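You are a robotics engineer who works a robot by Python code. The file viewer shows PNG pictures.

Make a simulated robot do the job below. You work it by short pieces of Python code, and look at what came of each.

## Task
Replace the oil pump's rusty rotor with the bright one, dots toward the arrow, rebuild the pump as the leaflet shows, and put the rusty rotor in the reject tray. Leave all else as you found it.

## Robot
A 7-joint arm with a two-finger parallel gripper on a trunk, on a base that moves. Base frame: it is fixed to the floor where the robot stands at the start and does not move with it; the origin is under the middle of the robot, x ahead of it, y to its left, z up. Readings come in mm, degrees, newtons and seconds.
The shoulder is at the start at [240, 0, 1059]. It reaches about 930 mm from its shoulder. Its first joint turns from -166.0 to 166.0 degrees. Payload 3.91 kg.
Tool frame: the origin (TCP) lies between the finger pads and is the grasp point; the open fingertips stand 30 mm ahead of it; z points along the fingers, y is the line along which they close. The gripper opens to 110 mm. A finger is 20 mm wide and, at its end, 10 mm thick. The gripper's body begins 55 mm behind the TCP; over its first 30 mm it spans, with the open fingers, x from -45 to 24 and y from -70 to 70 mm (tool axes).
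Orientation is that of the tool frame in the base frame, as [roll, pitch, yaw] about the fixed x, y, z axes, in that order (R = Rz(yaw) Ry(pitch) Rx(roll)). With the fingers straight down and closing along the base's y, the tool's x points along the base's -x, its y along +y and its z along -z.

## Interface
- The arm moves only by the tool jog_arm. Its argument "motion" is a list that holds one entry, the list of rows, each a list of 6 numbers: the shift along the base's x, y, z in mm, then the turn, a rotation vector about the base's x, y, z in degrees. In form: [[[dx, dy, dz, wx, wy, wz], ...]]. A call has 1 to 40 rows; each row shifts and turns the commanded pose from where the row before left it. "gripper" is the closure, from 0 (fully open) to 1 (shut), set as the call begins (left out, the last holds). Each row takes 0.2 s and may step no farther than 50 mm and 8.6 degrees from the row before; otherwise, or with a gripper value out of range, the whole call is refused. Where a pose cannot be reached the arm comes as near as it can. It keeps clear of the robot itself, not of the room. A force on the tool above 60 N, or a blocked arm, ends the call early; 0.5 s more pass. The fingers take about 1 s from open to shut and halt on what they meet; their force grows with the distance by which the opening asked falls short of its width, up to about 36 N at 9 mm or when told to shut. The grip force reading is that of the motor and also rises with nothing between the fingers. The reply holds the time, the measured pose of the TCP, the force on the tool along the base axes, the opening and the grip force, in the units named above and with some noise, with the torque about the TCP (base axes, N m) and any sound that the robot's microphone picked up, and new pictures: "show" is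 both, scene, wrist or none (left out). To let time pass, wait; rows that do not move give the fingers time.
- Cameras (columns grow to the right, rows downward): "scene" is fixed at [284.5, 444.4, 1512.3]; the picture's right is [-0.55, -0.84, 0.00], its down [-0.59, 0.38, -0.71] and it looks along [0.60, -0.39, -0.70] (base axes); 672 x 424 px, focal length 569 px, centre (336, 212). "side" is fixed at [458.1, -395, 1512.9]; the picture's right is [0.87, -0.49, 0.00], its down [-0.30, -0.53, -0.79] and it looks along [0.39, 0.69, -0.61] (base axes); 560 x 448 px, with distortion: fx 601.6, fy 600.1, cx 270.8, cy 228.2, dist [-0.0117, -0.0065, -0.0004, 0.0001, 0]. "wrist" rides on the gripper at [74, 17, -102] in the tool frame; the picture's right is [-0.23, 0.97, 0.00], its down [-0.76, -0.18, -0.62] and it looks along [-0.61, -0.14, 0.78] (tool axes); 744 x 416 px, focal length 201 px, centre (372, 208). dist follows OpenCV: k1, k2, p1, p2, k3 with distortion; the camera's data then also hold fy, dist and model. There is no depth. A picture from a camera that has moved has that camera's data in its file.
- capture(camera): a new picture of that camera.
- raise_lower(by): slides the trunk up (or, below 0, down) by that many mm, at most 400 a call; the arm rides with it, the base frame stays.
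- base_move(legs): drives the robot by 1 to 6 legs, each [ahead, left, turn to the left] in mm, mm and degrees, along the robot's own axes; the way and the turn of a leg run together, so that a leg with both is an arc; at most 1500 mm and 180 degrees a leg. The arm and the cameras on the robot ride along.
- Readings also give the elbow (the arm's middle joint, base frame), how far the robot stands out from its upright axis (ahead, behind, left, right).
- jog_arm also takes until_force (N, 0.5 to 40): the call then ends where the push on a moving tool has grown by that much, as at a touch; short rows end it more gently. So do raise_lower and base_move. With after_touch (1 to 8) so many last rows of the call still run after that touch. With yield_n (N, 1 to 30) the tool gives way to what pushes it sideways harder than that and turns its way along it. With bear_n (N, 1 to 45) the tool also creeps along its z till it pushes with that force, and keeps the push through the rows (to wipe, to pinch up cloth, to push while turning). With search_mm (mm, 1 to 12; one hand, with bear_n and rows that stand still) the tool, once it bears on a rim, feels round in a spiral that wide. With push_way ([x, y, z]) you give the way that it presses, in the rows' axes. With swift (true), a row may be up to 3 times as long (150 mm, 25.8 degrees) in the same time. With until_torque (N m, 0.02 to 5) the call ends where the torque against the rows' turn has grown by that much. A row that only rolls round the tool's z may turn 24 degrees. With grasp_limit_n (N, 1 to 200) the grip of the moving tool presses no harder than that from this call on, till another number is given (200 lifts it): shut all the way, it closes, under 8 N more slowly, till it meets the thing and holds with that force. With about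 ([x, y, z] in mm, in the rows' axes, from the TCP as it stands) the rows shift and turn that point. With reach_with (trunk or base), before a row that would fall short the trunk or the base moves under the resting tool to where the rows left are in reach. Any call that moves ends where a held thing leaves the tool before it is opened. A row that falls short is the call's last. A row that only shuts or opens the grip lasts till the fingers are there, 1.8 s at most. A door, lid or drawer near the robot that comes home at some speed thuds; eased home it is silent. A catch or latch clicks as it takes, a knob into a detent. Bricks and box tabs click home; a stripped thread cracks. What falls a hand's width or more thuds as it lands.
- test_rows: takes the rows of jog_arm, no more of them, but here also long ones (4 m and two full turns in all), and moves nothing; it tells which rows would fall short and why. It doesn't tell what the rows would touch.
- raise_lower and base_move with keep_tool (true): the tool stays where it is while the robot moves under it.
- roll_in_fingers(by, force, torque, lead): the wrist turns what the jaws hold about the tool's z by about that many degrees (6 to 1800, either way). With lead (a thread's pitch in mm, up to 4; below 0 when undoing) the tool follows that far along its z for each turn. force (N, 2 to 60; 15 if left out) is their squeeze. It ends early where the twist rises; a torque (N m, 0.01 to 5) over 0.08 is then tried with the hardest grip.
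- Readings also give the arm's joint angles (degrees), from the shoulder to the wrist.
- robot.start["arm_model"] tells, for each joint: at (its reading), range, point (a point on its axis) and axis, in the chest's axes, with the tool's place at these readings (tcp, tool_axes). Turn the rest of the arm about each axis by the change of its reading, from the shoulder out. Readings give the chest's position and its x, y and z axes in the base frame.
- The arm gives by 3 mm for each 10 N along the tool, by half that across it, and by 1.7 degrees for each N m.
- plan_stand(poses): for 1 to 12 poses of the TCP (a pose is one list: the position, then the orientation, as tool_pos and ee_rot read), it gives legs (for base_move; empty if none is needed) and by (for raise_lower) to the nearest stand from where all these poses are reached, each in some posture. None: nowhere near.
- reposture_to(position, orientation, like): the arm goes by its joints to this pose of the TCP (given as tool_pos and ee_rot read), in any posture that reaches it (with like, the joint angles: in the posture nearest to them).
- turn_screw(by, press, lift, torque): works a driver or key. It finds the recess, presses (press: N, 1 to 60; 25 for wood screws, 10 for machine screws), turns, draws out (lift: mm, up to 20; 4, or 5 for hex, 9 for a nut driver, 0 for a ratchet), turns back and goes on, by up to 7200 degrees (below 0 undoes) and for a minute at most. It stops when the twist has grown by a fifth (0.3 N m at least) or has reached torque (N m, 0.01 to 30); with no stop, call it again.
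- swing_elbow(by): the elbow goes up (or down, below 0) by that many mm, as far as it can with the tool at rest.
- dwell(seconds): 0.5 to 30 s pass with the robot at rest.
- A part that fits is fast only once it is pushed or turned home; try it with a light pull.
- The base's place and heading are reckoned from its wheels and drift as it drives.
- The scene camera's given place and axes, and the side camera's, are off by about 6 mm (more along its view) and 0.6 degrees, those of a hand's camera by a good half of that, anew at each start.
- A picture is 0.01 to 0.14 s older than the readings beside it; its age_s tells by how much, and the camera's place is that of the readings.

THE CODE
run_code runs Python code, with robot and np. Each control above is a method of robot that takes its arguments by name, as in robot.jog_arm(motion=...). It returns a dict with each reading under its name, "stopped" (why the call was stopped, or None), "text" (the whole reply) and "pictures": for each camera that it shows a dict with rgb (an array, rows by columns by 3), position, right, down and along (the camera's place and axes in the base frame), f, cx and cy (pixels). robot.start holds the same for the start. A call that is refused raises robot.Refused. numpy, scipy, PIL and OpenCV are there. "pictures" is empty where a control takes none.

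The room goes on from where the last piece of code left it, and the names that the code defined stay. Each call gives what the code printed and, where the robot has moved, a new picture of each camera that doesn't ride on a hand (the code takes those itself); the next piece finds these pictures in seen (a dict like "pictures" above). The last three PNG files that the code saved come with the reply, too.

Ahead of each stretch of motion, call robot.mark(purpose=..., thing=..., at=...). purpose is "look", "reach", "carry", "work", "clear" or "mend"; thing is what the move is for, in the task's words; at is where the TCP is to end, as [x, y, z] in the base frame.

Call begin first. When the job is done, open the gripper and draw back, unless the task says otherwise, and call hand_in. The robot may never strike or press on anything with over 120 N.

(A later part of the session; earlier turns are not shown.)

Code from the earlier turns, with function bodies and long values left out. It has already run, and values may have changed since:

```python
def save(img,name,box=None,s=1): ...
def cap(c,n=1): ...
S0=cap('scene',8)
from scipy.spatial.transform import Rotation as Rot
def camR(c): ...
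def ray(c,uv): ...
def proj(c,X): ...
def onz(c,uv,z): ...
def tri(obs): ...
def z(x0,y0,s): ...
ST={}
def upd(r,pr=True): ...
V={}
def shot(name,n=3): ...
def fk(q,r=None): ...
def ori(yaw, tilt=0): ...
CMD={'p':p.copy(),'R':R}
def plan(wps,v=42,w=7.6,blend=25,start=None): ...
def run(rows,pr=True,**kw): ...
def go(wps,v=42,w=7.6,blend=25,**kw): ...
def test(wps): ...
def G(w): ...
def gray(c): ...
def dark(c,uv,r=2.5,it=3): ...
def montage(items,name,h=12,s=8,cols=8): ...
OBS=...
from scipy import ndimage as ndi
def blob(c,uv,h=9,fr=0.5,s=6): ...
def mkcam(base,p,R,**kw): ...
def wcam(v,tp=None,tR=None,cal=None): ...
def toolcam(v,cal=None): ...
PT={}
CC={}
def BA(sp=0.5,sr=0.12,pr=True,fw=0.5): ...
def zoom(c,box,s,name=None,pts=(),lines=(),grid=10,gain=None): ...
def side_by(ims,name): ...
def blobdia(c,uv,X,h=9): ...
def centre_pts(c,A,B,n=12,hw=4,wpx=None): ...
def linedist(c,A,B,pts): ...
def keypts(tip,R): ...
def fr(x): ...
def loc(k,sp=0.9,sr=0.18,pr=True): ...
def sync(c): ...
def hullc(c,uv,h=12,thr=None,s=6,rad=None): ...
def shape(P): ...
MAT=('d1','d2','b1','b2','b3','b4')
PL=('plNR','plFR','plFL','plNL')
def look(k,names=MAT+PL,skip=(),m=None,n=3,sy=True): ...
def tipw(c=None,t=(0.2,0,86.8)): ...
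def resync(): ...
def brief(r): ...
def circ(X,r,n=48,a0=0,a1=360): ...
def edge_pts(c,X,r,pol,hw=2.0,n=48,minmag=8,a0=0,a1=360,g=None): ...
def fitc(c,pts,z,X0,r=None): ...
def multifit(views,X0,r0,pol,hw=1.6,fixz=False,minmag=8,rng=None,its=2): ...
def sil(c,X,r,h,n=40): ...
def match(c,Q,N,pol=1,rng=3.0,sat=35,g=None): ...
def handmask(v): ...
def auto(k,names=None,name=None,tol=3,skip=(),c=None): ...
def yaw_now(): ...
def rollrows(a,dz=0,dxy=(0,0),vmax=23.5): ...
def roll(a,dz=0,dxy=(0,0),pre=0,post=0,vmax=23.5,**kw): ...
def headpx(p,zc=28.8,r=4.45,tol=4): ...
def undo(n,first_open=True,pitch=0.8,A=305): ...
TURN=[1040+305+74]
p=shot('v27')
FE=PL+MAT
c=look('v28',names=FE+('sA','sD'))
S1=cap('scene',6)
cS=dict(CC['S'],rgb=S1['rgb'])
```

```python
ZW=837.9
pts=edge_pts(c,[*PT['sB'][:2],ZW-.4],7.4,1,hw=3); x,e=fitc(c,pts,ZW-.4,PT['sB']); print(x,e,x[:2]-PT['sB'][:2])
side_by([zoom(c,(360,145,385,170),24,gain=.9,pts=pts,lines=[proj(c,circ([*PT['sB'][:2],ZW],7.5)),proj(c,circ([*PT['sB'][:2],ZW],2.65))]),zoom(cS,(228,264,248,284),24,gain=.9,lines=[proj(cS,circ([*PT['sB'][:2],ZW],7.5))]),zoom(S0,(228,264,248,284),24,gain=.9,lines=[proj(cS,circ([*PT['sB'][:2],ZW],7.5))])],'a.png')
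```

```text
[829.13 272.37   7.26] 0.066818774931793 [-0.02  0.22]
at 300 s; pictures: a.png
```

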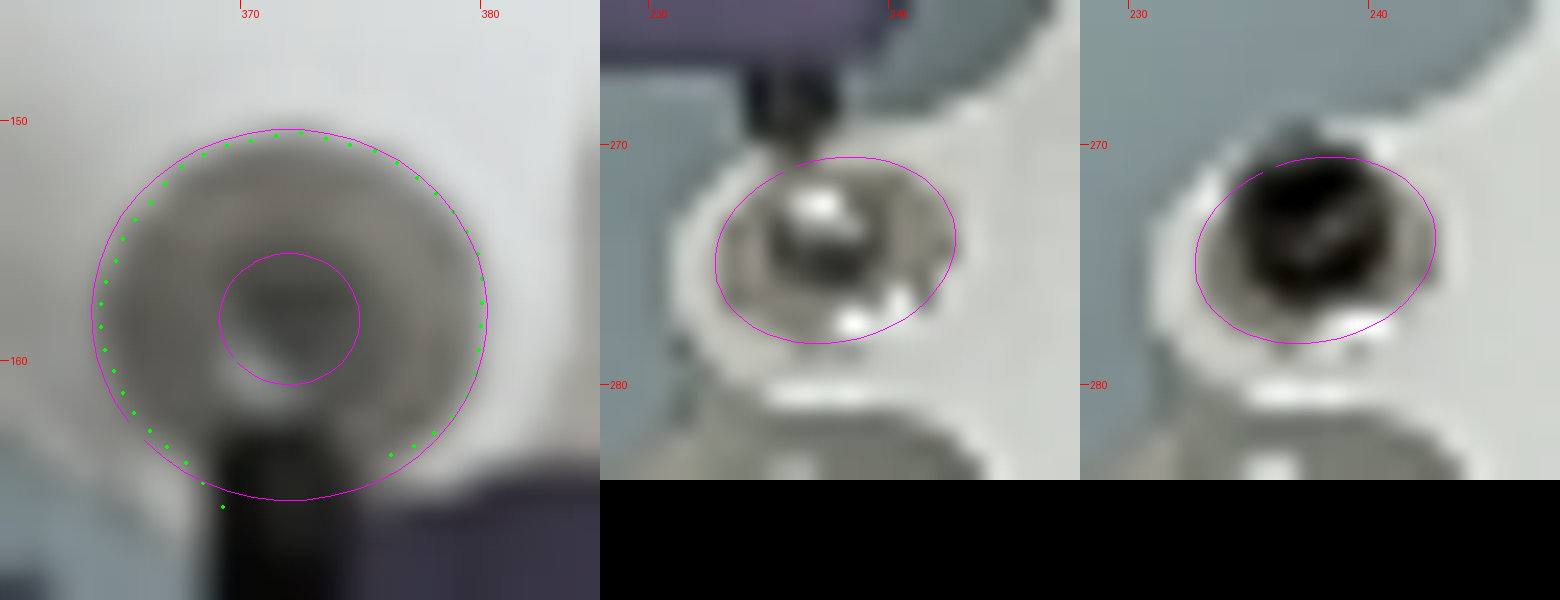

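```python
def screw_in_hand(p,zt=51.3):
    c=toolcam(p)
    Q,N=sil(c,[0,0,zt-6],2.5,12,n=60); m=Q[:,1]<proj(c,[0,0,zt-6])[0,1]
    m&=~((Q[:,0]>373)&(Q[:,1]>165))
    b,s=match(c,Q[m],N[m],rng=3,sat=25); uv=proj(c,[0,0,zt])[0]+b
    o,d=ray(c,uv); return o+d*(zt-o[2])/d[2],s
print(screw_in_hand(V['v28']))
def over(X,R,t,dz): return np.array(X)+[0,0,dz]-R.apply(t)
STIP=np.array([0,0,51.3])
Rb=ori(150,0)
go([([835,255,910],ori(235,0)),([915,-60,880],ori(158,0)),(over(PT['b4'],Rb,STIP,7),Rb)],blend=20)
c=look('v29',names=FE,skip=('b4',),m='m.png'); t,s=screw_in_hand(c); print(t,s,tipw(c,t)-PT['b4'])
zoom(c,(345,135,400,200),12,'a.png',gain=.7,pts=proj(c,[PT['b4'],tipw(c,t)]),lines=[proj(c,circ(PT['b4'],5.5))])
```

```text
(array([ 0.54,  0.17, 51.3 ]), np.float64(1.2680066726481014))
time_s: 303.5 | tool_pos: [919.9, -92.6, 858.0] | ee_rot: [-180.0, 0.2, 150.1] | contact_force: [-0.1, -0.1, -0.5] | torque: [0.0, -0.01, -0.01] | gripper_width: 8.2 | grip_force: 24.9 | joint angles: [73.2, 92.2, -90.9, 108.4, -88.4, 88.5, -115.2] | joints allow a turn about the tool's z of: [290.0, -50.0]
   cmd [921.23 -91.49 856.41] read-cmd [-1.33 -1.11  1.59] fk-cmd [-1.25 -0.97  0.75] rot [-0.1  -0.17  0.1 ] [-0.19 -0.07  0.21] STOP None
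loc v29 [-0.27 -0.18 -0.02 -0.    0.01 -0.01] sd [0.32 0.24 0.57] true-cmd [-1.59 -1.29  1.58] [-0.1  -0.16  0.09] {'b2': [0.0, 0.0], 'b3': [-0.1, -0.0]}
[ 3.03  1.01 51.3 ] 1.0921695198348484 [-3.58  1.    8.57]
at 303 s; pictures: scene, side, m.png, a.png
```

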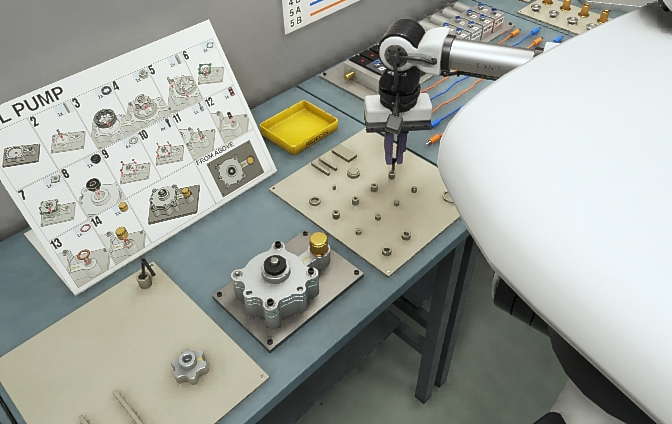

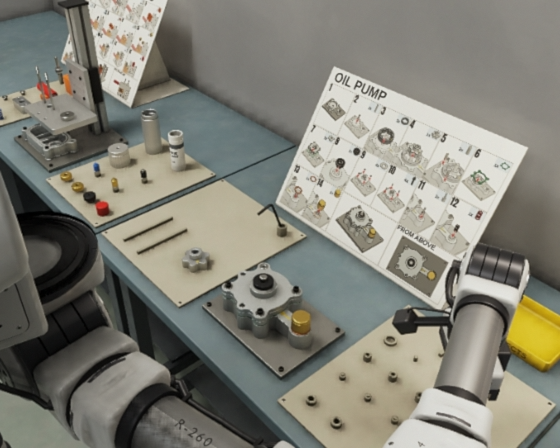

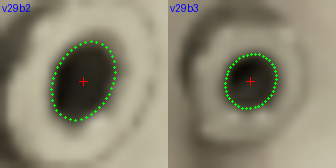

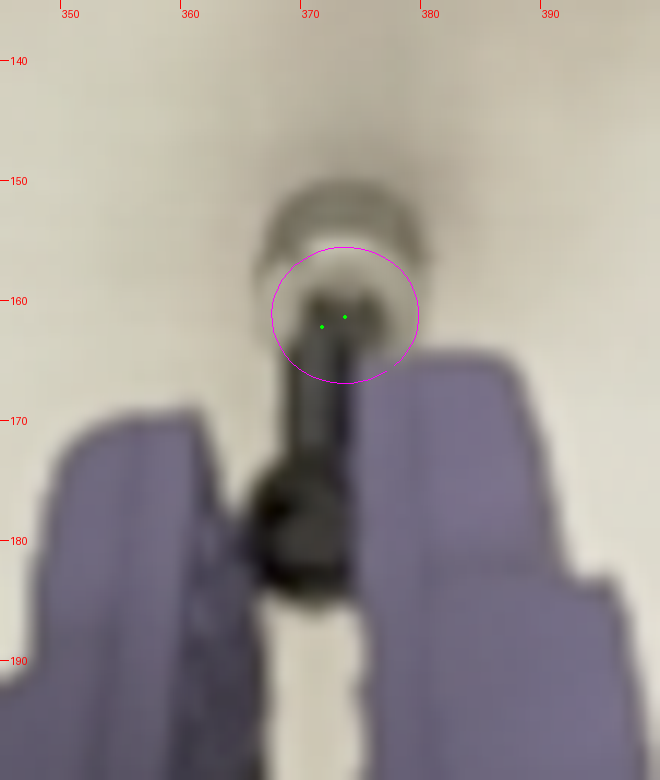

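```python
def insert(c,t,X,depth,fast=4,step=2.0,f=3,extra=1.2,**kw):
    d=np.array(X)-tipw(c,t); H=-d[2]
    rows=[[d[0],d[1],-max(H-fast,0)*.5,0,0,0],[0,0,-max(H-fast,0)*.5,0,0,0]]
    rest=min(H,fast)+depth+extra; n=int(np.ceil(rest/step)); rows+=[[0,0,-rest/n,0,0,0]]*n
    return run(rows,until_force=f,**kw)
ts=np.array([0.3,0.1,51.3])
r=insert(c,ts,PT['b4'],12)
c=look('v30',names=FE,skip=('b4',)); print(tipw(c,ts)-PT['b4'])
zoom(c,(345,135,400,200),12,'a.png',gain=.7)
```

```text
time_s: 304.9 | tool_pos: [922.2, -89.9, 851.4] | ee_rot: [-179.9, 0.2, 150.2] | contact_force: [-0.6, -0.1, 1.0] | torque: [-0.02, 0.03, 0.01] | gripper_width: 8.2 | grip_force: 25.0 | joint angles: [72.7, 91.9, -91.4, 108.1, -88.9, 88.1, -115.0] | joints allow a turn about the tool's z of: [290.0, -50.0] | stopped in row 4: the force on the tool changed by as much as was asked; the commanded pose now lies on the row's line, as far along as the tool got
   cmd [921.29 -91.64 836.21] read-cmd [ 0.91  1.74 15.19] fk-cmd [ 1.21  1.25 16.21] rot [-0.09  0.04  0.11] [-0.13  0.02  0.13] STOP stopped in row 4: the force on the tool changed by as much as was asked; the commanded pose now lies on the row's line, as far along as the tool got
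loc v30 [-0.27 -0.76  0.7   0.01  0.02  0.01] sd [0.31 0.23 0.58] true-cmd [ 0.64  0.98 15.9 ] [-0.07  0.06  0.12] {'b2': [0.1, -0.0], 'b3': [-0.1, 0.1]}
[0.59 0.91 2.7 ]
at 305 s; pictures: scene, side, a.png
```

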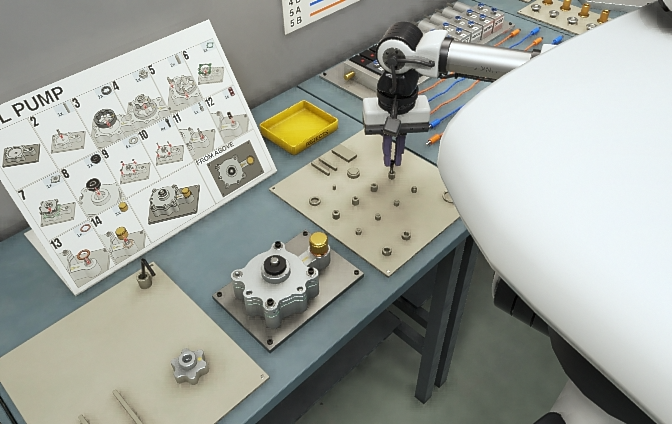

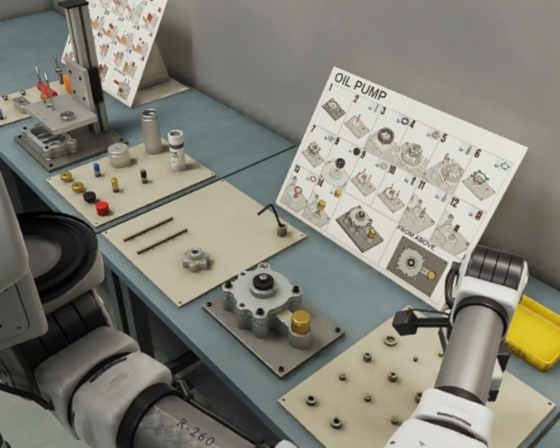

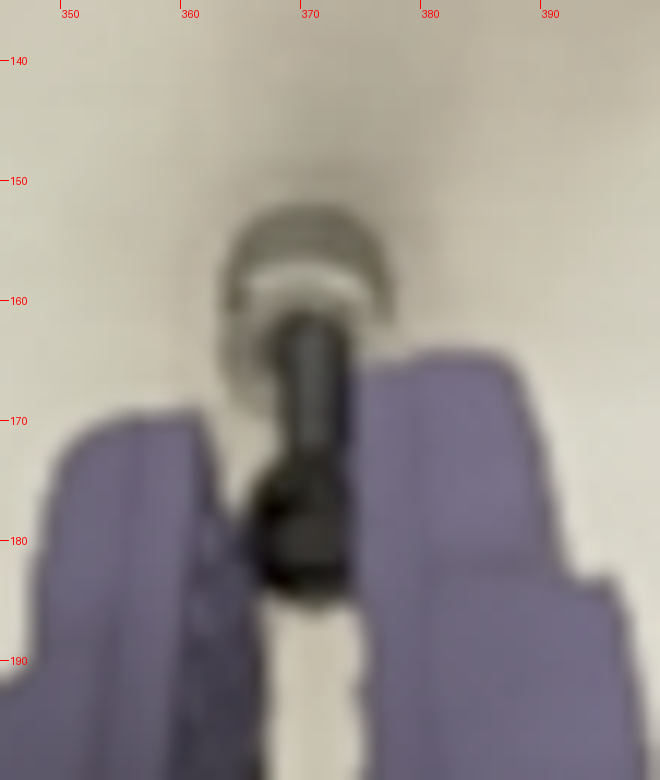

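```python
r=insert(c,ts,PT['b4'],12,step=1.5)
c=look('v31',names=FE,skip=('b4',)); print(tipw(c,ts)-PT['b4'])
zoom(c,(345,135,400,200),12,'a.png',gain=.7)
```

```text
time_s: 308.0 | tool_pos: [922.3, -90.0, 839.6] | ee_rot: [-179.9, 0.2, 150.2] | contact_force: [0.2, -1.1, -0.1] | torque: [0.05, 0.01, -0.01] | gripper_width: 8.2 | grip_force: 24.6 | joint angles: [72.8, 91.1, -92.6, 108.1, -90.0, 87.2, -115.1] | joints allow a turn about the tool's z of: [280.0, -50.0] | stopped in row 13: the force on the tool changed by as much as was asked; the commanded pose now lies on the row's line, as far along as the tool got
   cmd [921.34 -91.57 836.21] read-cmd [0.96 1.57 3.39] fk-cmd [0.59 0.24 4.15] rot [-0.01 -0.02 -0.01] [-0.03 -0.02  0.02] STOP stopped in row 13: the force on the tool changed by as much as was asked; the commanded pose now lies on the row's line, as far along as the tool got
loc v31 [-0.36 -1.21  0.98  0.02  0.02  0.03] sd [0.29 0.2  0.55] true-cmd [0.59 0.36 4.37] [0.01 0.   0.02] {'b2': [0.1, -0.1], 'b3': [-0.1, 0.1]}
[ 0.59  0.37 -8.83]
at 308 s; pictures: scene, side, a.png
```

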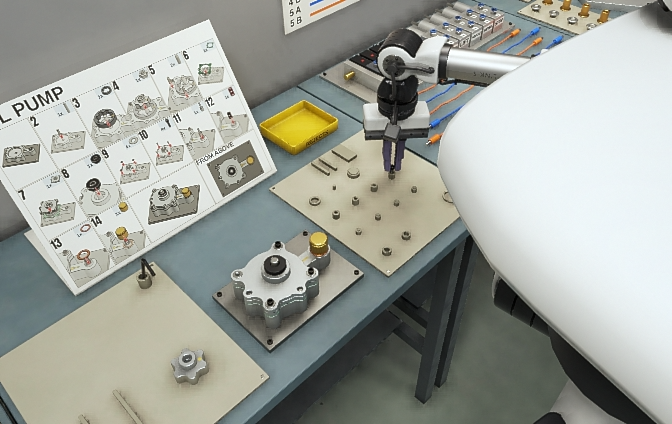

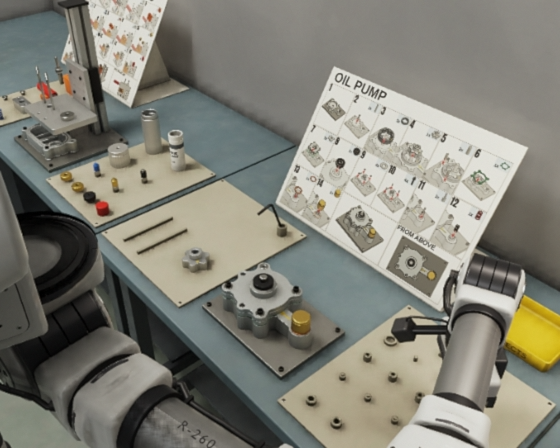

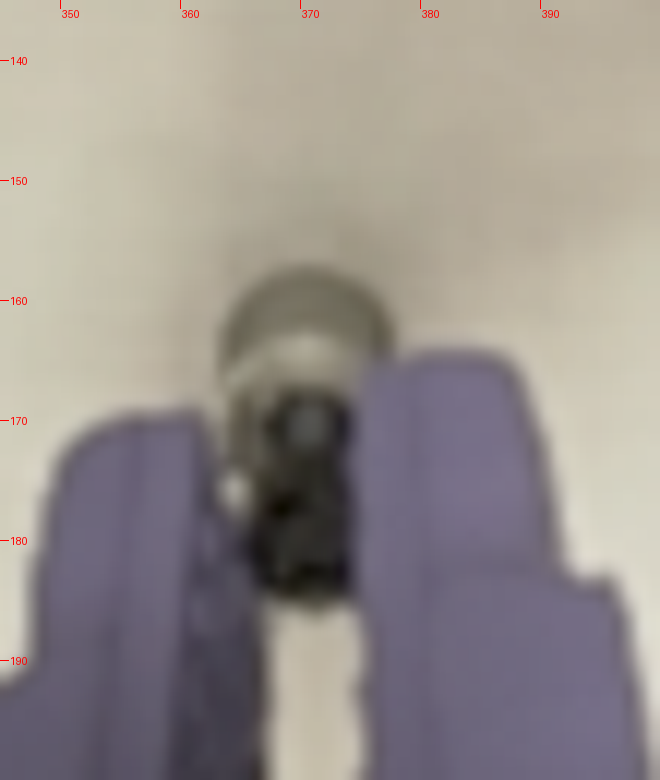

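```python
BUSHZ={'b4':c['tp2'].copy()}
robot.mark(purpose='clear',thing='cover screw',at=[921,-90,865])
run([[0,0,0,0,0,0]],gripper=G(17),pr=False)
p=shot('v32'); a=zoom(p,(345,145,400,200),10,gain=.7)
def to_screw(n,yaw,via,k):
    robot.mark(purpose='reach',thing='cover screw '+{'sA':'near left','sB':'far left','sC':'far right','sD':'near right'}[n],at=[*PT[n][:2],869])
    go(via+[([*PT[n][:2],896],ori(yaw+4,0)),([*PT[n][:2],878],ori(yaw,0))],blend=14,gripper=G(17))
    return look(k,names=FE+(n,),m='m.png')
P0=CMD['p'].copy()
c=to_screw('sA',70,[(P0+[0,0,28],None),([800,120,912],ori(100,0))],'v33')
side_by([a,zoom(c,(345,145,400,200),10,gain=.7,pts=proj(c,[PT['sA']]))],'a.png')
```

```text
time_s: 311.5 | tool_pos: [753.2, 257.1, 877.4] | ee_rot: [-179.9, 0.0, 69.6] | contact_force: [0.0, 0.3, -0.1] | torque: [-0.03, 0.03, -0.01] | gripper_width: 17.7 | grip_force: 0.1 | joint angles: [33.3, 104.5, -91.3, 134.0, -80.1, 79.0, 29.7] | joints allow a turn about the tool's z of: [140.0, -200.0]
   cmd [754.74 256.8  878.  ] read-cmd [-1.54  0.3  -0.6 ] fk-cmd [-1.06  1.53  0.08] rot [ 0.03  0.09 -0.4 ] [ 0.02  0.24 -0.29] STOP None
loc v33 [ 0.3  -0.01 -0.04 -0.12  0.02 -0.03] sd [0.24 0.18 0.32] true-cmd [-1.24  0.28 -0.64] [-0.09  0.12 -0.43] {'plFR': [0.2, 0.0], 'plFL': [-0.0, 0.0], 'plNL': [-0.1, 0.1], 'b1': [-0.5, 0.1], 'b2': [0.2, 0.0], 'sA': [0.1, -0.1]}
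at 312 s; pictures: scene, side, m.png, a.png
```

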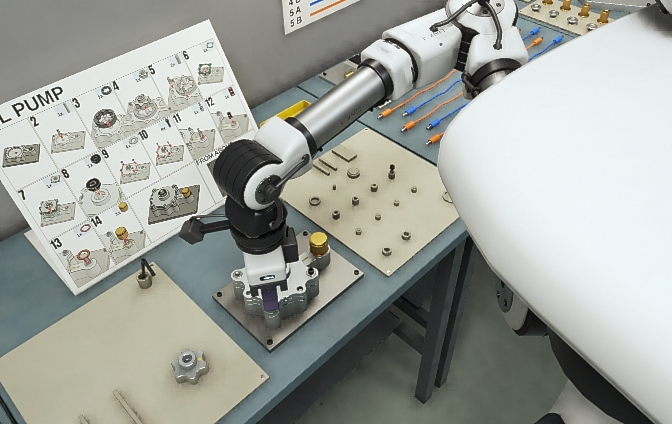

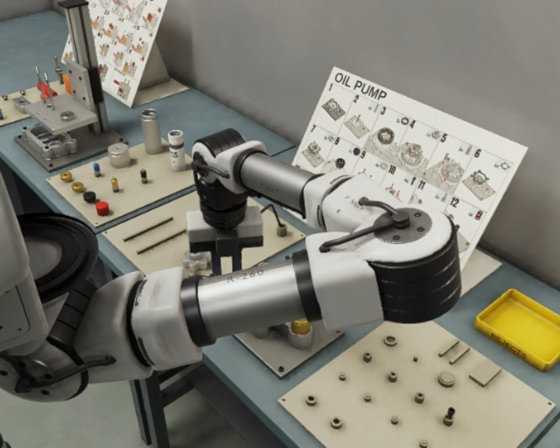

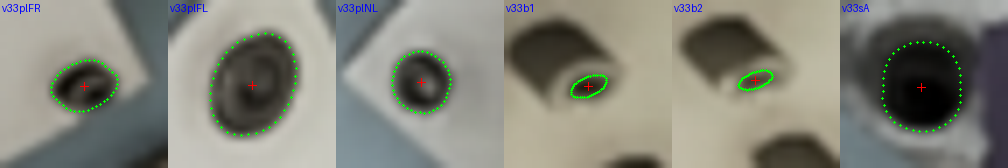

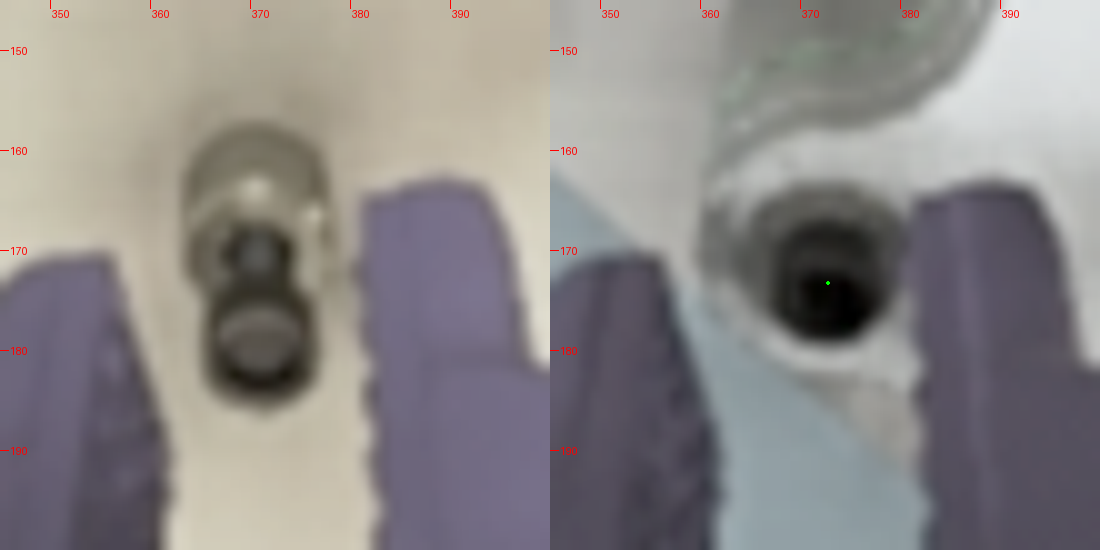

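```python
def run_out(n,rise,turned,k):
    go([([*PT[n][:2],869.0+rise],ori(np.degrees(np.arctan2(*CMD['R'].apply([1,0,0])[1::-1])),0))],v=12,pr=False)
    p=shot(k,2); b,s=headpx(p); print('head px',b,s,ST['p'],ST['q'][6])
    if np.abs(b).max()>1.6: return None
    robot.mark(purpose='work',thing='run out cover screw',at=[*PT[n][:2],875])
    A=ST['q'][6]+152
    TURN.append(turned+A)
    r=roll(A,dz=0.8*A/360+1.3,pre=1,gripper=1.0,grasp_limit_n=25); brief(r)
    if r['stopped'] or r['contact_force'][2]>-1.8: return None
    return undo(6)
print(run_out('sA',0.25,110,'v34'),TURN)
p=shot('v35'); zoom(p,(335,140,415,215),9,'a.png',gain=.7)
```

```text
head px [-2.15  0.85] 1.032960633389002 [756.4 256.5 870.2] 29.4
None [1724]
at 312 s; pictures: scene, side, a.png
```

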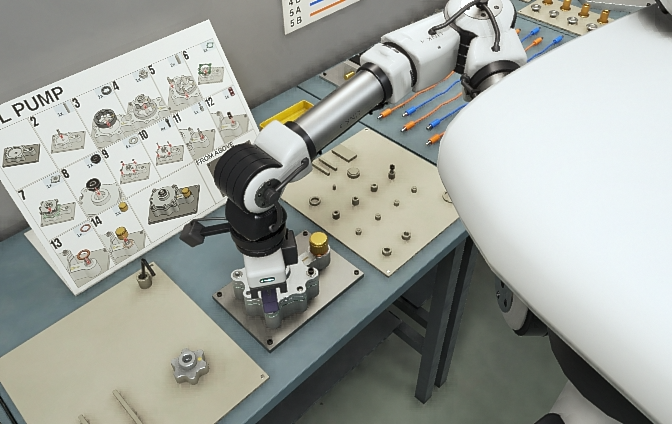

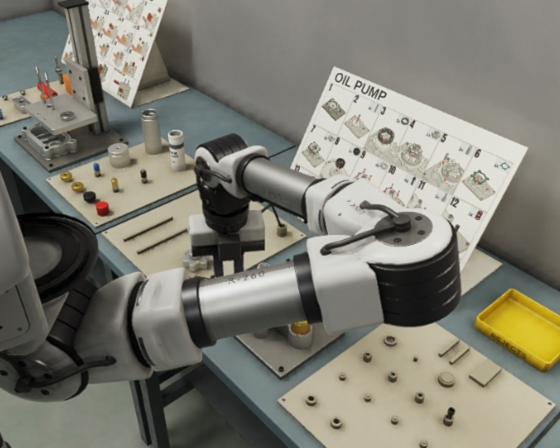

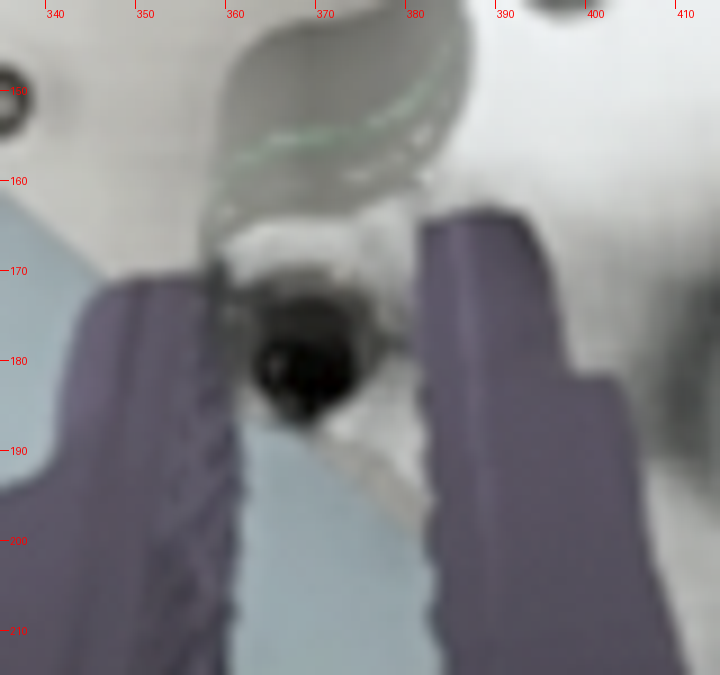

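```python
auto('v35',names=FE+('sA',),name='m.png'); c=loc('v35'); sync(c); d=PT['sA']+[0,0,28.8]-c['tp2']; print(d)
r=run([[*d,0,0,0]]); c=look('v36',names=FE+('sA',)); print(PT['sA']+[0,0,28.8]-c['tp2'],headpx(c))
```

```text
loc v35 [ 0.16  0.12 -0.46  0.03 -0.01  0.04] sd [0.27 0.2  0.35] true-cmd [ 1.83 -0.18  0.49] [0.   0.21 0.16] {'plFR': [0.0, 0.1], 'plFL': [0.0, 0.1], 'plNL': [-0.1, -0.1], 'b1': [-0.1, -0.1], 'b2': [0.1, -0.0]}
[-1.83  0.18 -0.44]
time_s: 313.0 | tool_pos: [754.7, 257.0, 869.0] | ee_rot: [-179.8, 0.1, 69.7] | contact_force: [0.2, -0.6, 0.3] | torque: [-0.01, 0.0, 0.02] | gripper_width: 17.7 | grip_force: 0.1 | joint angles: [33.1, 104.0, -92.8, 134.0, -81.5, 78.4, 29.7] | joints allow a turn about the tool's z of: [140.0, -200.0]
   cmd [754.74 256.8  869.29] read-cmd [-0.04  0.2  -0.29] fk-cmd [ 0.12  0.69 -0.48] rot [-0.03  0.01 -0.04] [-0.1  -0.01  0.08] STOP None
loc v36 [ 0.07 -0.08 -0.32  0.07  0.    0.07] sd [0.27 0.2  0.35] true-cmd [ 0.03  0.12 -0.61] [0.05 0.01 0.03] {'plFR': [0.0, 0.2], 'plFL': [0.0, 0.1], 'plNL': [-0.1, -0.1], 'b1': [0.2, -0.1], 'b2': [-0.1, -0.1]}
[-0.03 -0.12  0.61] (array([-0.1 ,  0.75]), np.float64(1.0790506544865142))
at 313 s; pictures: scene, side, m.png
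```

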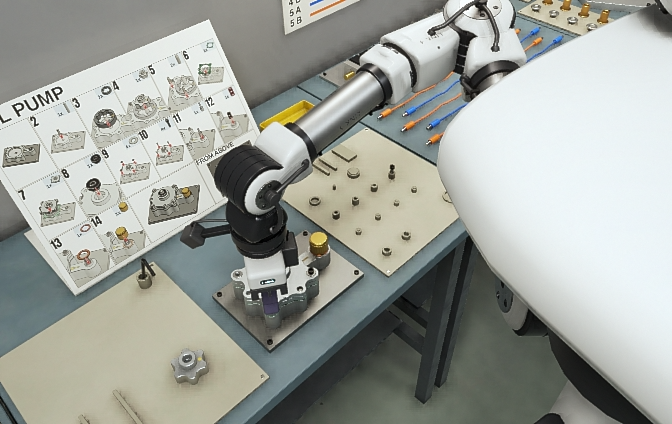

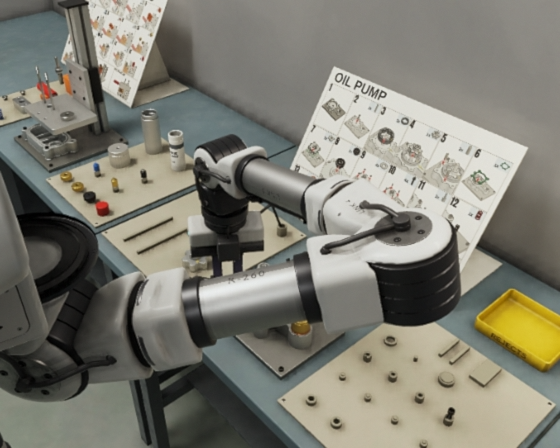

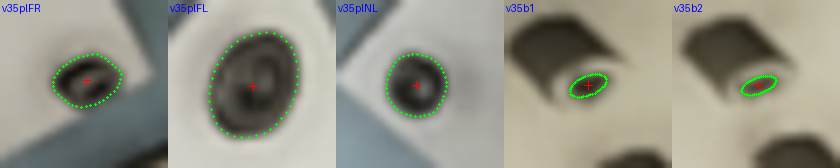

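```python
def strokes(n,turned):
    robot.mark(purpose='work',thing='run out cover screw',at=[*PT[n][:2],875])
    A=ST['q'][6]+152
    TURN.append(turned+A)
    r=roll(A,dz=0.8*A/360+1.3,pre=1,gripper=1.0,grasp_limit_n=25); brief(r)
    if r['stopped'] or r['contact_force'][2]>-1.8: return None
    return undo(6)
CMD['p']=CMD['p'].copy()
print(strokes('sA',110),TURN)
p=shot('v37'); zoom(p,(335,140,415,215),9,'a.png',gain=.7)
```

```text
315.8 [754.9, 256.7, 869.4] [179.9, -0.1, -108.5] F [3.5, 0.1, -1.6] T [0.05, -0.11, -0.03] w 8.6 None []
None [1724, np.float64(291.7)]
at 316 s; pictures: scene, side, a.png
```

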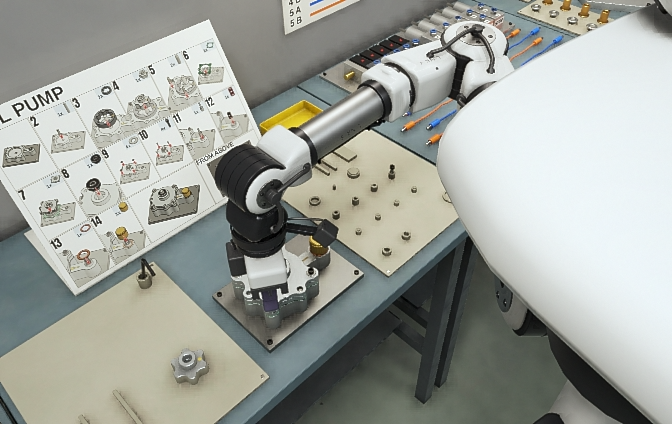

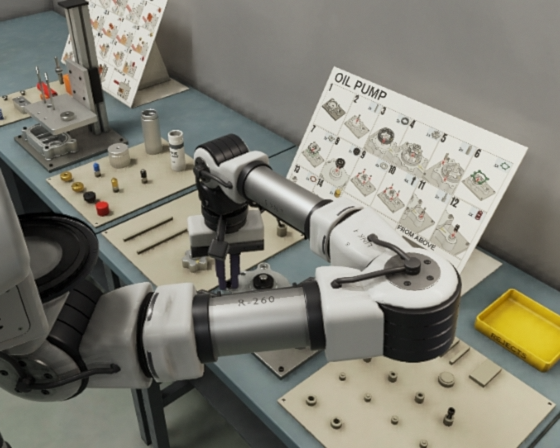

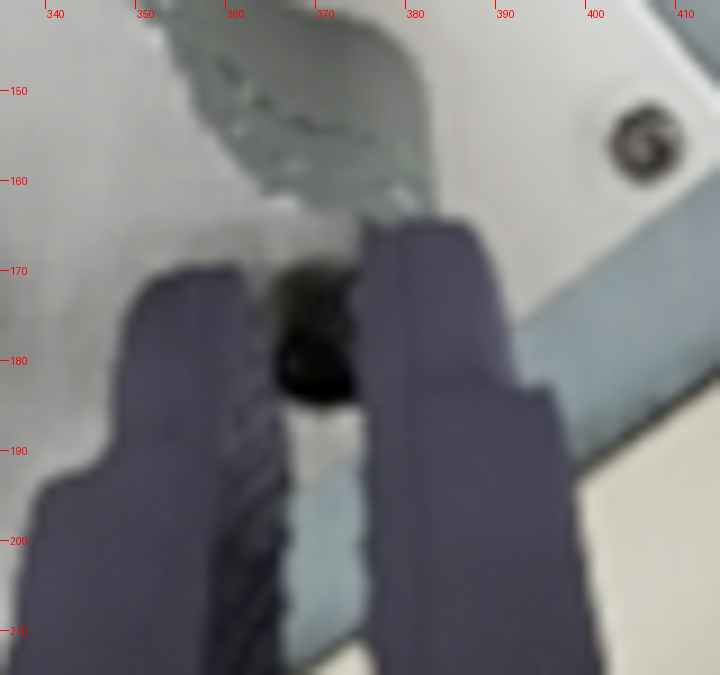

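```python
def undo(until,pitch=0.8,A=305):
    while TURN[-1]<until:
        r=roll(-A,dz=-1.0,pre=1,gripper=G(15))
        if r['stopped']: brief(r); return False
        p=shot('tmp',1); hp=headpx(p)
        if np.abs(hp[0]).max()>2.6: print('off',hp); return False
        r=roll(A,dz=pitch*A/360+1.0,pre=1,gripper=1.0,grasp_limit_n=25); TURN[-1]+=A
        print(round(TURN[-1]),hp[0],round(hp[1],2),end=' '); brief(r)
        if r['stopped'] or abs(r['gripper_width']-8.4)>1.5 or np.hypot(*r['contact_force'][:2])>8: return False
    return True
print(undo(1500))
p=shot('v37'); zoom(p,(335,140,415,215),9,'a.png',gain=.7)
```

```text
597 [0.2  1.25] 1.54 323.9 [755.1, 256.2, 870.3] [179.5, -0.2, -108.4] F [3.4, -1.3, -0.2] T [-0.05, -0.03, 0.01] w 8.4 None []
902 [-0.6  -0.05] 1.38 332.0 [754.4, 257.8, 870.0] [179.7, -0.1, -108.5] F [3.1, 2.2, -0.5] T [0.07, -0.05, 0.01] w 8.6 None []
1207 [-0.6  1.9] 1.38 340.2 [753.9, 256.6, 869.8] [179.6, -0.2, -108.0] F [3.3, 2.0, -0.7] T [0.04, -0.07, -0.04] w 8.5 None []
1512 [-1.1   1.25] 1.37 347.9 [754.6, 256.3, 870.7] [179.4, 0.0, -108.3] F [-0.3, -0.2, -0.1] T [0.02, 0.01, -0.03] w 8.5 None []
True
at 348 s; pictures: scene, side, a.png
```

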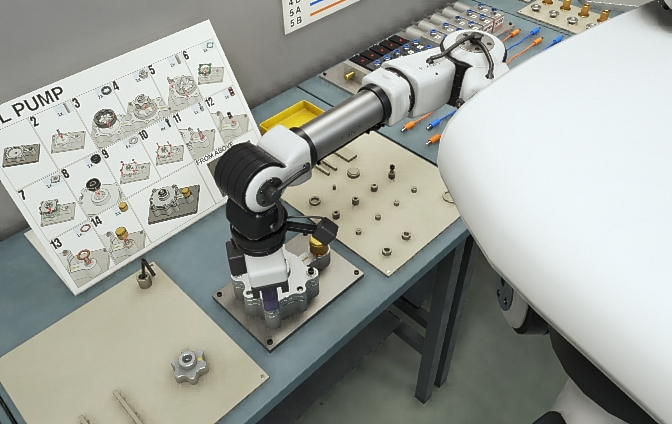

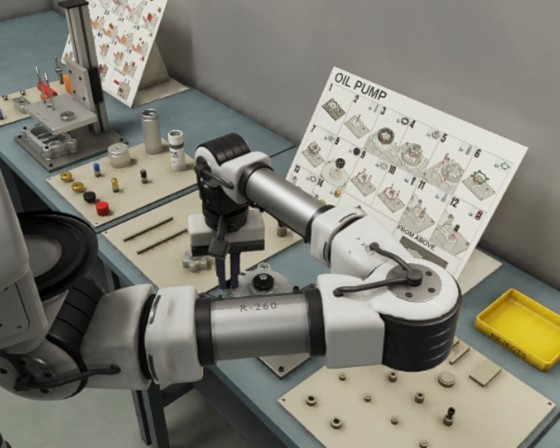

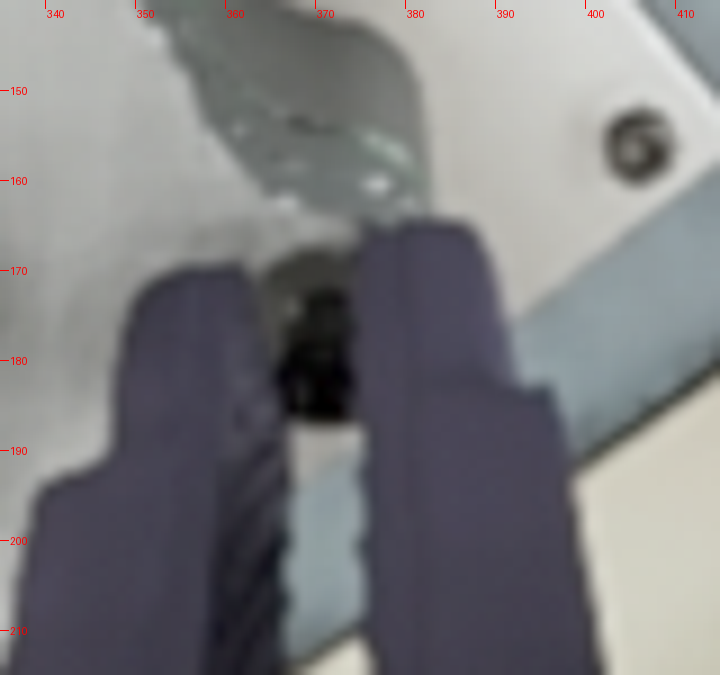

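```python
def lift_out(k,names,H=27):
    r=run([[0,0,2,0,0,0],[0,0,4,0,0,0]]+[[0,0,(H-6)/4,0,0,0]]*4,until_force=6)
    c=look(k,names=names)
    return r,c
robot.mark(purpose='carry',thing='cover screw to its bush',at=[*PT['b3'][:2],838])
r,c=lift_out('v38',FE+('sD',),29)
zoom(c,(345,135,400,200),12,'a.png',gain=.7,pts=proj(toolcam(c),[[0,0,z_] for z_ in (26.3,31.3,41.3,51.3)]))
```

```text
time_s: 349.6 | tool_pos: [754.3, 256.5, 900.5] | ee_rot: [179.3, -0.1, -108.5] | contact_force: [0.3, 0.0, -0.2] | torque: [-0.01, 0.03, 0.02] | gripper_width: 8.5 | grip_force: 24.7 | joint angles: [33.5, 95.3, -84.0, 133.5, -81.5, 90.4, -151.1] | joints allow a turn about the tool's z of: [330.0, -20.0]
   cmd [754.77 256.92 902.09] read-cmd [-0.47 -0.42 -1.59] fk-cmd [-1.04 -0.32 -2.13] rot [0.08 0.47 0.03] [ 0.14  0.35 -0.19] STOP None
loc v38 [-0.3   0.04 -1.05  0.01 -0.05 -0.12] sd [0.24 0.2  0.36] true-cmd [-0.77 -0.38 -2.64] [ 0.09  0.42 -0.09] {'plFR': [0.1, 0.3], 'plFL': [-0.7, -0.3], 'plNL': [0.1, 0.1], 'b1': [-0.0, -0.0], 'sD': [0.1, -0.1]}
at 350 s; pictures: scene, side, a.png
```

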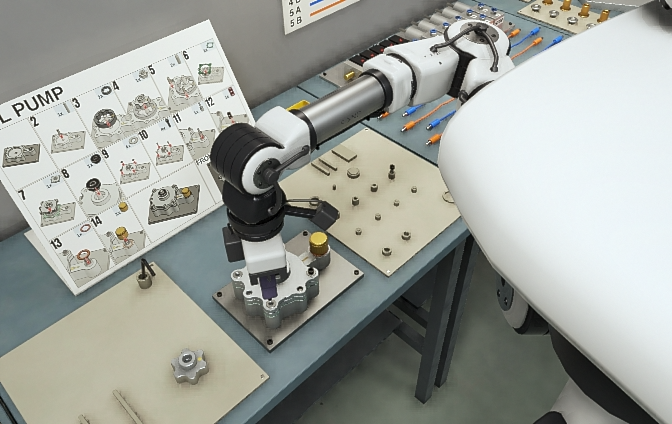

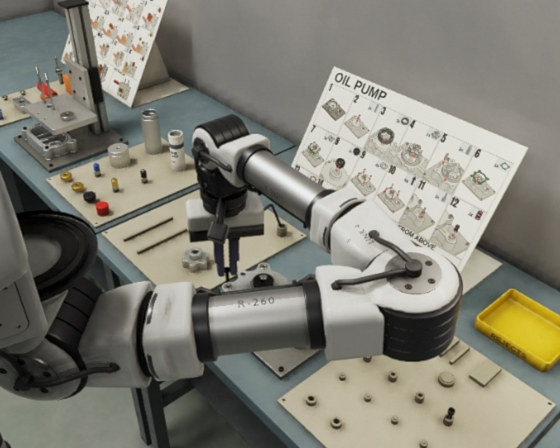

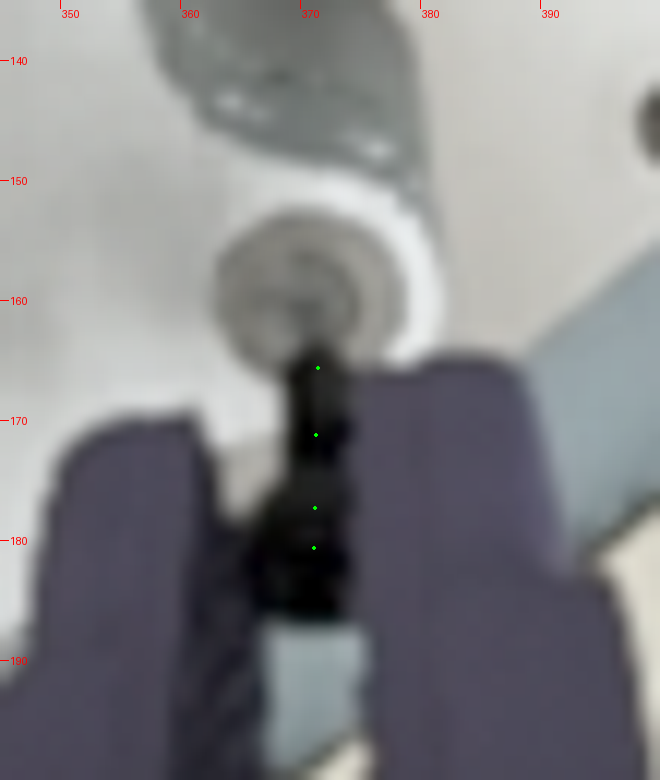

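```python
def settle_rows(n=2): return [[0,0,0,0,0,0]]*n
def gos(wps,post=2,pr=True,v=42,w=7.6,blend=20,**kw):
    rows=plan(wps,v,w,blend)+settle_rows(post)
    while len(rows)>40:
        r=run(rows[:40],pr=pr,**kw); rows=rows[40:]
        if r['stopped']: return r
    return run(rows,pr=pr,**kw)
def inhand(p):
    # z from the head's back edge, assuming x=0; y from the shank
    c=toolcam(p); g=gray(p); v=np.arange(178,194,.05); pr=np.mean([ndi.map_coordinates(g,[v-.5,np.full(len(v),u-.5)],order=1) for u in (369.5,370.3,371)],0)
    lo=pr[:120].min(); hi=pr[-60:].mean(); ve=v[np.where(pr<(lo+hi)/2)[0][-1]]
    zs=np.arange(18,32,.1); vs=[proj(c,[-4.4,0,z_])[0,1] for z_ in zs]; ztop=np.interp(-ve,-np.array(vs),zs); return ztop
print(inhand(V['v28']),inhand(V['v38']))
ts=np.array([0,0.1,inhand(V['v38'])+25])
Rb=ori(150,0)
gos([([765,240,922],ori(240,0)),([800,170,922],ori(210,0)),(over(PT['b3'],Rb,ts,25),ori(153,0)),(over(PT['b3'],Rb,ts,6),Rb)],post=3)
c=look('v39',names=FE,skip=('b4','b3'),m='m.png'); print(tipw(c,ts)-PT['b3'])
zoom(c,(345,135,400,200),12,'a.png',gain=.7,pts=proj(c,[PT['b3'],tipw(c,ts)]),lines=[proj(c,circ(PT['b3'],5.5))])
```

```text
25.969165042669683 23.46457176427258
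time_s: 353.3 | tool_pos: [912.5, -44.9, 850.3] | ee_rot: [180.0, 0.0, 150.2] | contact_force: [0.2, 0.0, 0.1] | mean force: [0.43, -0.1, -0.26] | torque: [0.0, -0.01, 0.01] | gripper_width: 8.5 | grip_force: 24.9 | joint angles: [70.0, 92.7, -92.3, 112.8, -88.4, 86.9, -107.7] | joints allow a turn about the tool's z of: [280.0, -60.0]
   cmd [911.11 -42.64 852.53] read-cmd [ 1.39 -2.26 -2.23] fk-cmd [ 1.42 -2.3  -1.52] rot [-0.   0.   0.2] [-0.04  0.05  0.25] STOP None
loc v39 [-0.64  0.27  1.24  0.09  0.04 -0.03] sd [0.32 0.24 0.62] true-cmd [ 0.75 -1.99 -0.99] [0.09 0.04 0.17] {'b1': [0.2, -0.1], 'b2': [-0.2, 0.1]}
[ 0.71 -1.92  5.01]
at 353 s; pictures: scene, side, m.png, a.png
```

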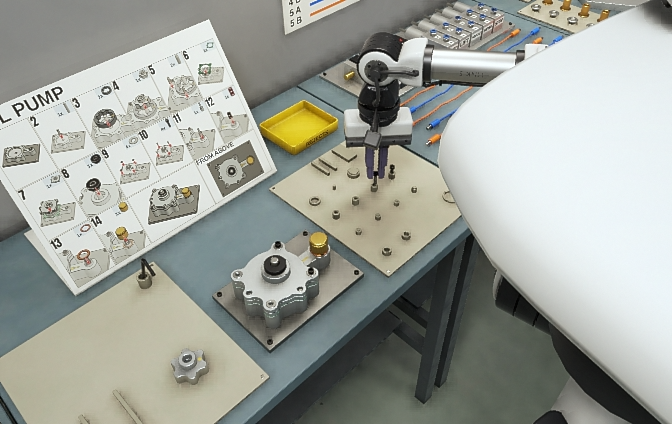

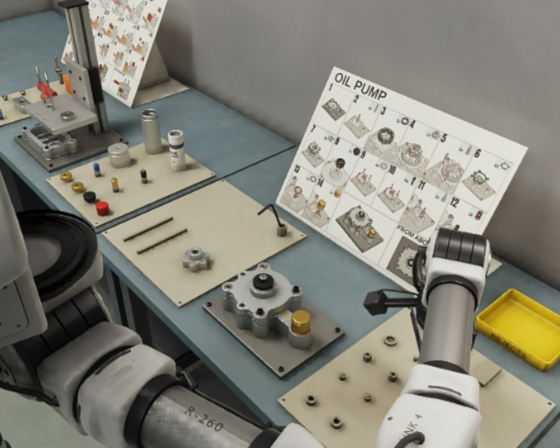

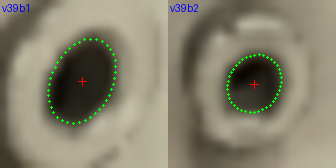

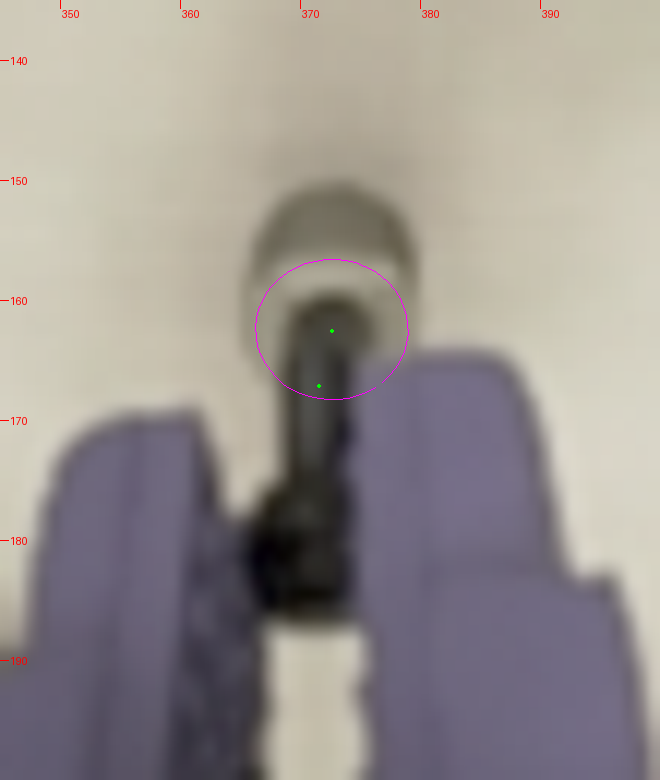

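```python
def servo(k,t,X,dz,names,skip=(),c=None,tol=0.35,it=3):
    for i in range(it):
        d=np.array(X)+[0,0,dz]-tipw(c,t)
        if np.hypot(*d[:2])<tol and abs(d[2])<1.5: break
        run([[*(d/2),0,0,0]]*2 if np.linalg.norm(d)>3 else [[*d,0,0,0]],pr=False)
        p=shot(k); auto(k,names=names,skip=skip); c=loc(k,pr=False); print('servo',d,'->',tipw(c,t)-X,list(OBS[k])); sync(c)
    return c
c=servo('v40',ts,PT['b3'],3,FE,('b4','b3'),c)
r=insert(c,ts,PT['b3'],12,step=1.5)
c=look('v41',names=FE,skip=('b4','b3')); print(tipw(c,ts)-PT['b3'])
zoom(c,(345,135,400,200),12,'a.png',gain=.7)
```

```text
servo [-0.71  1.92 -2.01] -> [-0.39  0.26  4.23] ['b1', 'b2']
servo [ 0.39 -0.26 -1.23] -> [0.1  1.05 3.26] ['b1', 'b2']
servo [-0.1  -1.05 -0.26] -> [ 0.48 -0.32  2.61] ['b1', 'b2']
time_s: 357.7 | tool_pos: [911.3, -42.6, 837.3] | ee_rot: [-180.0, 0.0, 150.2] | contact_force: [-0.3, 0.8, -0.1] | torque: [-0.06, 0.03, -0.03] | gripper_width: 8.5 | grip_force: 25.1 | joint angles: [69.8, 91.9, -93.8, 113.1, -89.8, 85.8, -107.2] | joints allow a turn about the tool's z of: [280.0, -60.0] | stopped in row 13: the force on the tool changed by as much as was asked; the commanded pose now lies on the row's line, as far along as the tool got
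   cmd [911.09 -42.65 833.33] read-cmd [0.21 0.05 3.97] fk-cmd [0.47 0.25 4.17] rot [-0.02  0.03 -0.02] [-0.09  0.02  0.06] STOP stopped in row 13: the force on the tool changed by as much as was asked; the commanded pose now lies on the row's line, as far along as the tool got
loc v41 [-0.71  0.46  0.53  0.03  0.02  0.08] sd [0.29 0.19 0.52] true-cmd [-0.5   0.52  4.5 ] [0.01 0.05 0.06] {'b1': [-0.0, -0.1], 'b2': [0.0, 0.1]}
[-0.54  0.53 -8.7 ]
at 358 s; pictures: scene, side, a.png
```

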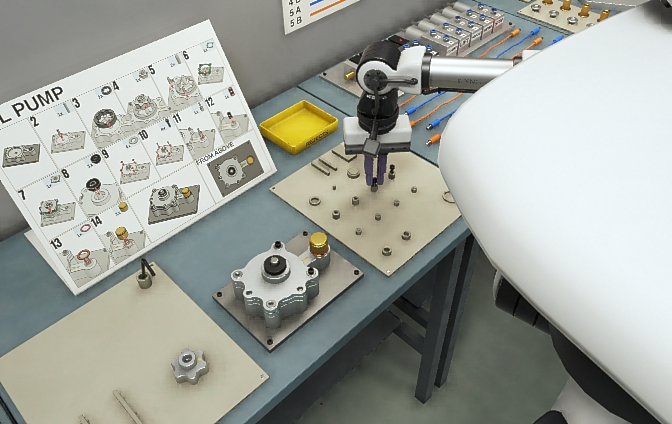

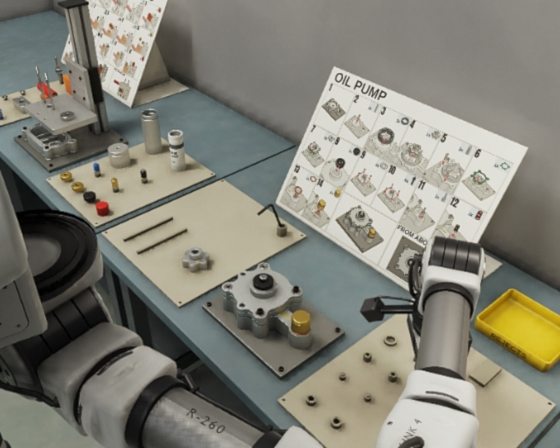

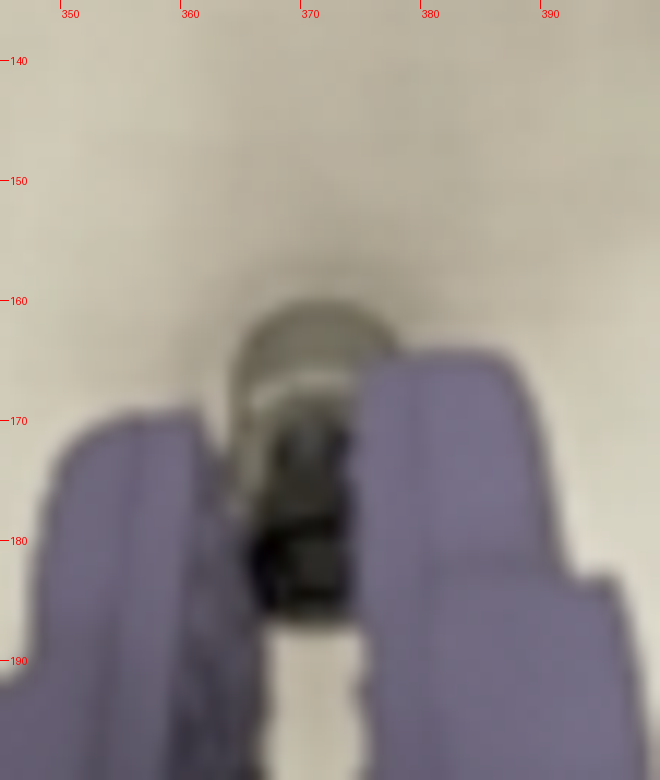

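```python
BUSHZ['b3']=c['tp2'].copy()
def soft(c,g=0.5):
    CMD['p']=CMD['p']+g*(c['tp2']-CMD['p']); CMD['R']=Rot.from_rotvec(g*(c['tR2']*CMD['R'].inv()).as_rotvec())*CMD['R']
def look(k,names=FE,skip=(),m=None,n=3,g=0.55,pr=True):
    p=shot(k,n); auto(k,names=names,skip=skip,name=m,tol=3); c=loc(k,pr=pr); soft(c,g); return c
CMD['p'][:2]=PT['b3'][:2]+0.4*(c['tp2']-PT['b3'])[:2]
robot.mark(purpose='clear',thing='cover screw',at=[911,-42,865])
run([[0,0,0,0,0,0]],gripper=G(17),pr=False)
NM={'sA':'near left','sB':'far left','sC':'far right','sD':'near right'}
def to_screw(n,yaw,via,k,rise=0.3,skip=()):
    robot.mark(purpose='reach',thing='cover screw '+NM[n],at=[*PT[n][:2],869])
    go(via+[([*PT[n][:2],896],ori(yaw+4,0)),([*PT[n][:2],877],ori(yaw,0))],blend=14,gripper=G(17),pr=False)
    c=look(k,names=FE+((n,) if rise<.5 else ()),skip=skip)
    go([([*PT[n][:2],869.2+rise],ori(yaw,0))],v=12,pr=False)
    c=look(k+'a',names=FE,skip=skip); print(c['tp2']-PT[n],headpx(c))
    return c
P0=CMD['p'].copy()
c=to_screw('sD',60,[(P0+[0,0,28],None),([815,95,905],ori(90,0))],'v42',skip=('b3','b4'))
zoom(c,(345,145,400,200),10,'a.png',gain=.7,pts=proj(c,[PT['sD']]))
```

```text
loc v42 [ 1.03  0.01 -0.64 -0.14 -0.06  0.1 ] sd [0.3  0.26 0.24] true-cmd [-0.58  0.94 -1.24] [-0.   -0.02 -0.3 ] {'plNR': [0.0, 0.1], 'plFR': [-0.1, -0.2], 'plNL': [0.1, 0.0], 'b1': [-0.0, 0.0], 'b2': [0.1, 0.1]}
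loc v42a [-0.84  0.44 -0.01 -0.14  0.02 -0.11] sd [0.29 0.25 0.23] true-cmd [ 0.14  0.48 -0.51] [-0.09  0.1   0.19] {'plNR': [-0.2, 0.2], 'plFR': [-0.1, -0.1], 'plNL': [0.1, -0.1], 'b1': [0.0, 0.0], 'b2': [0.0, 0.0]}
[ 0.14  0.48 28.5 ] (array([0.2 , 1.25]), np.float64(0.9134097659971211))
at 363 s; pictures: scene, side, a.png
```

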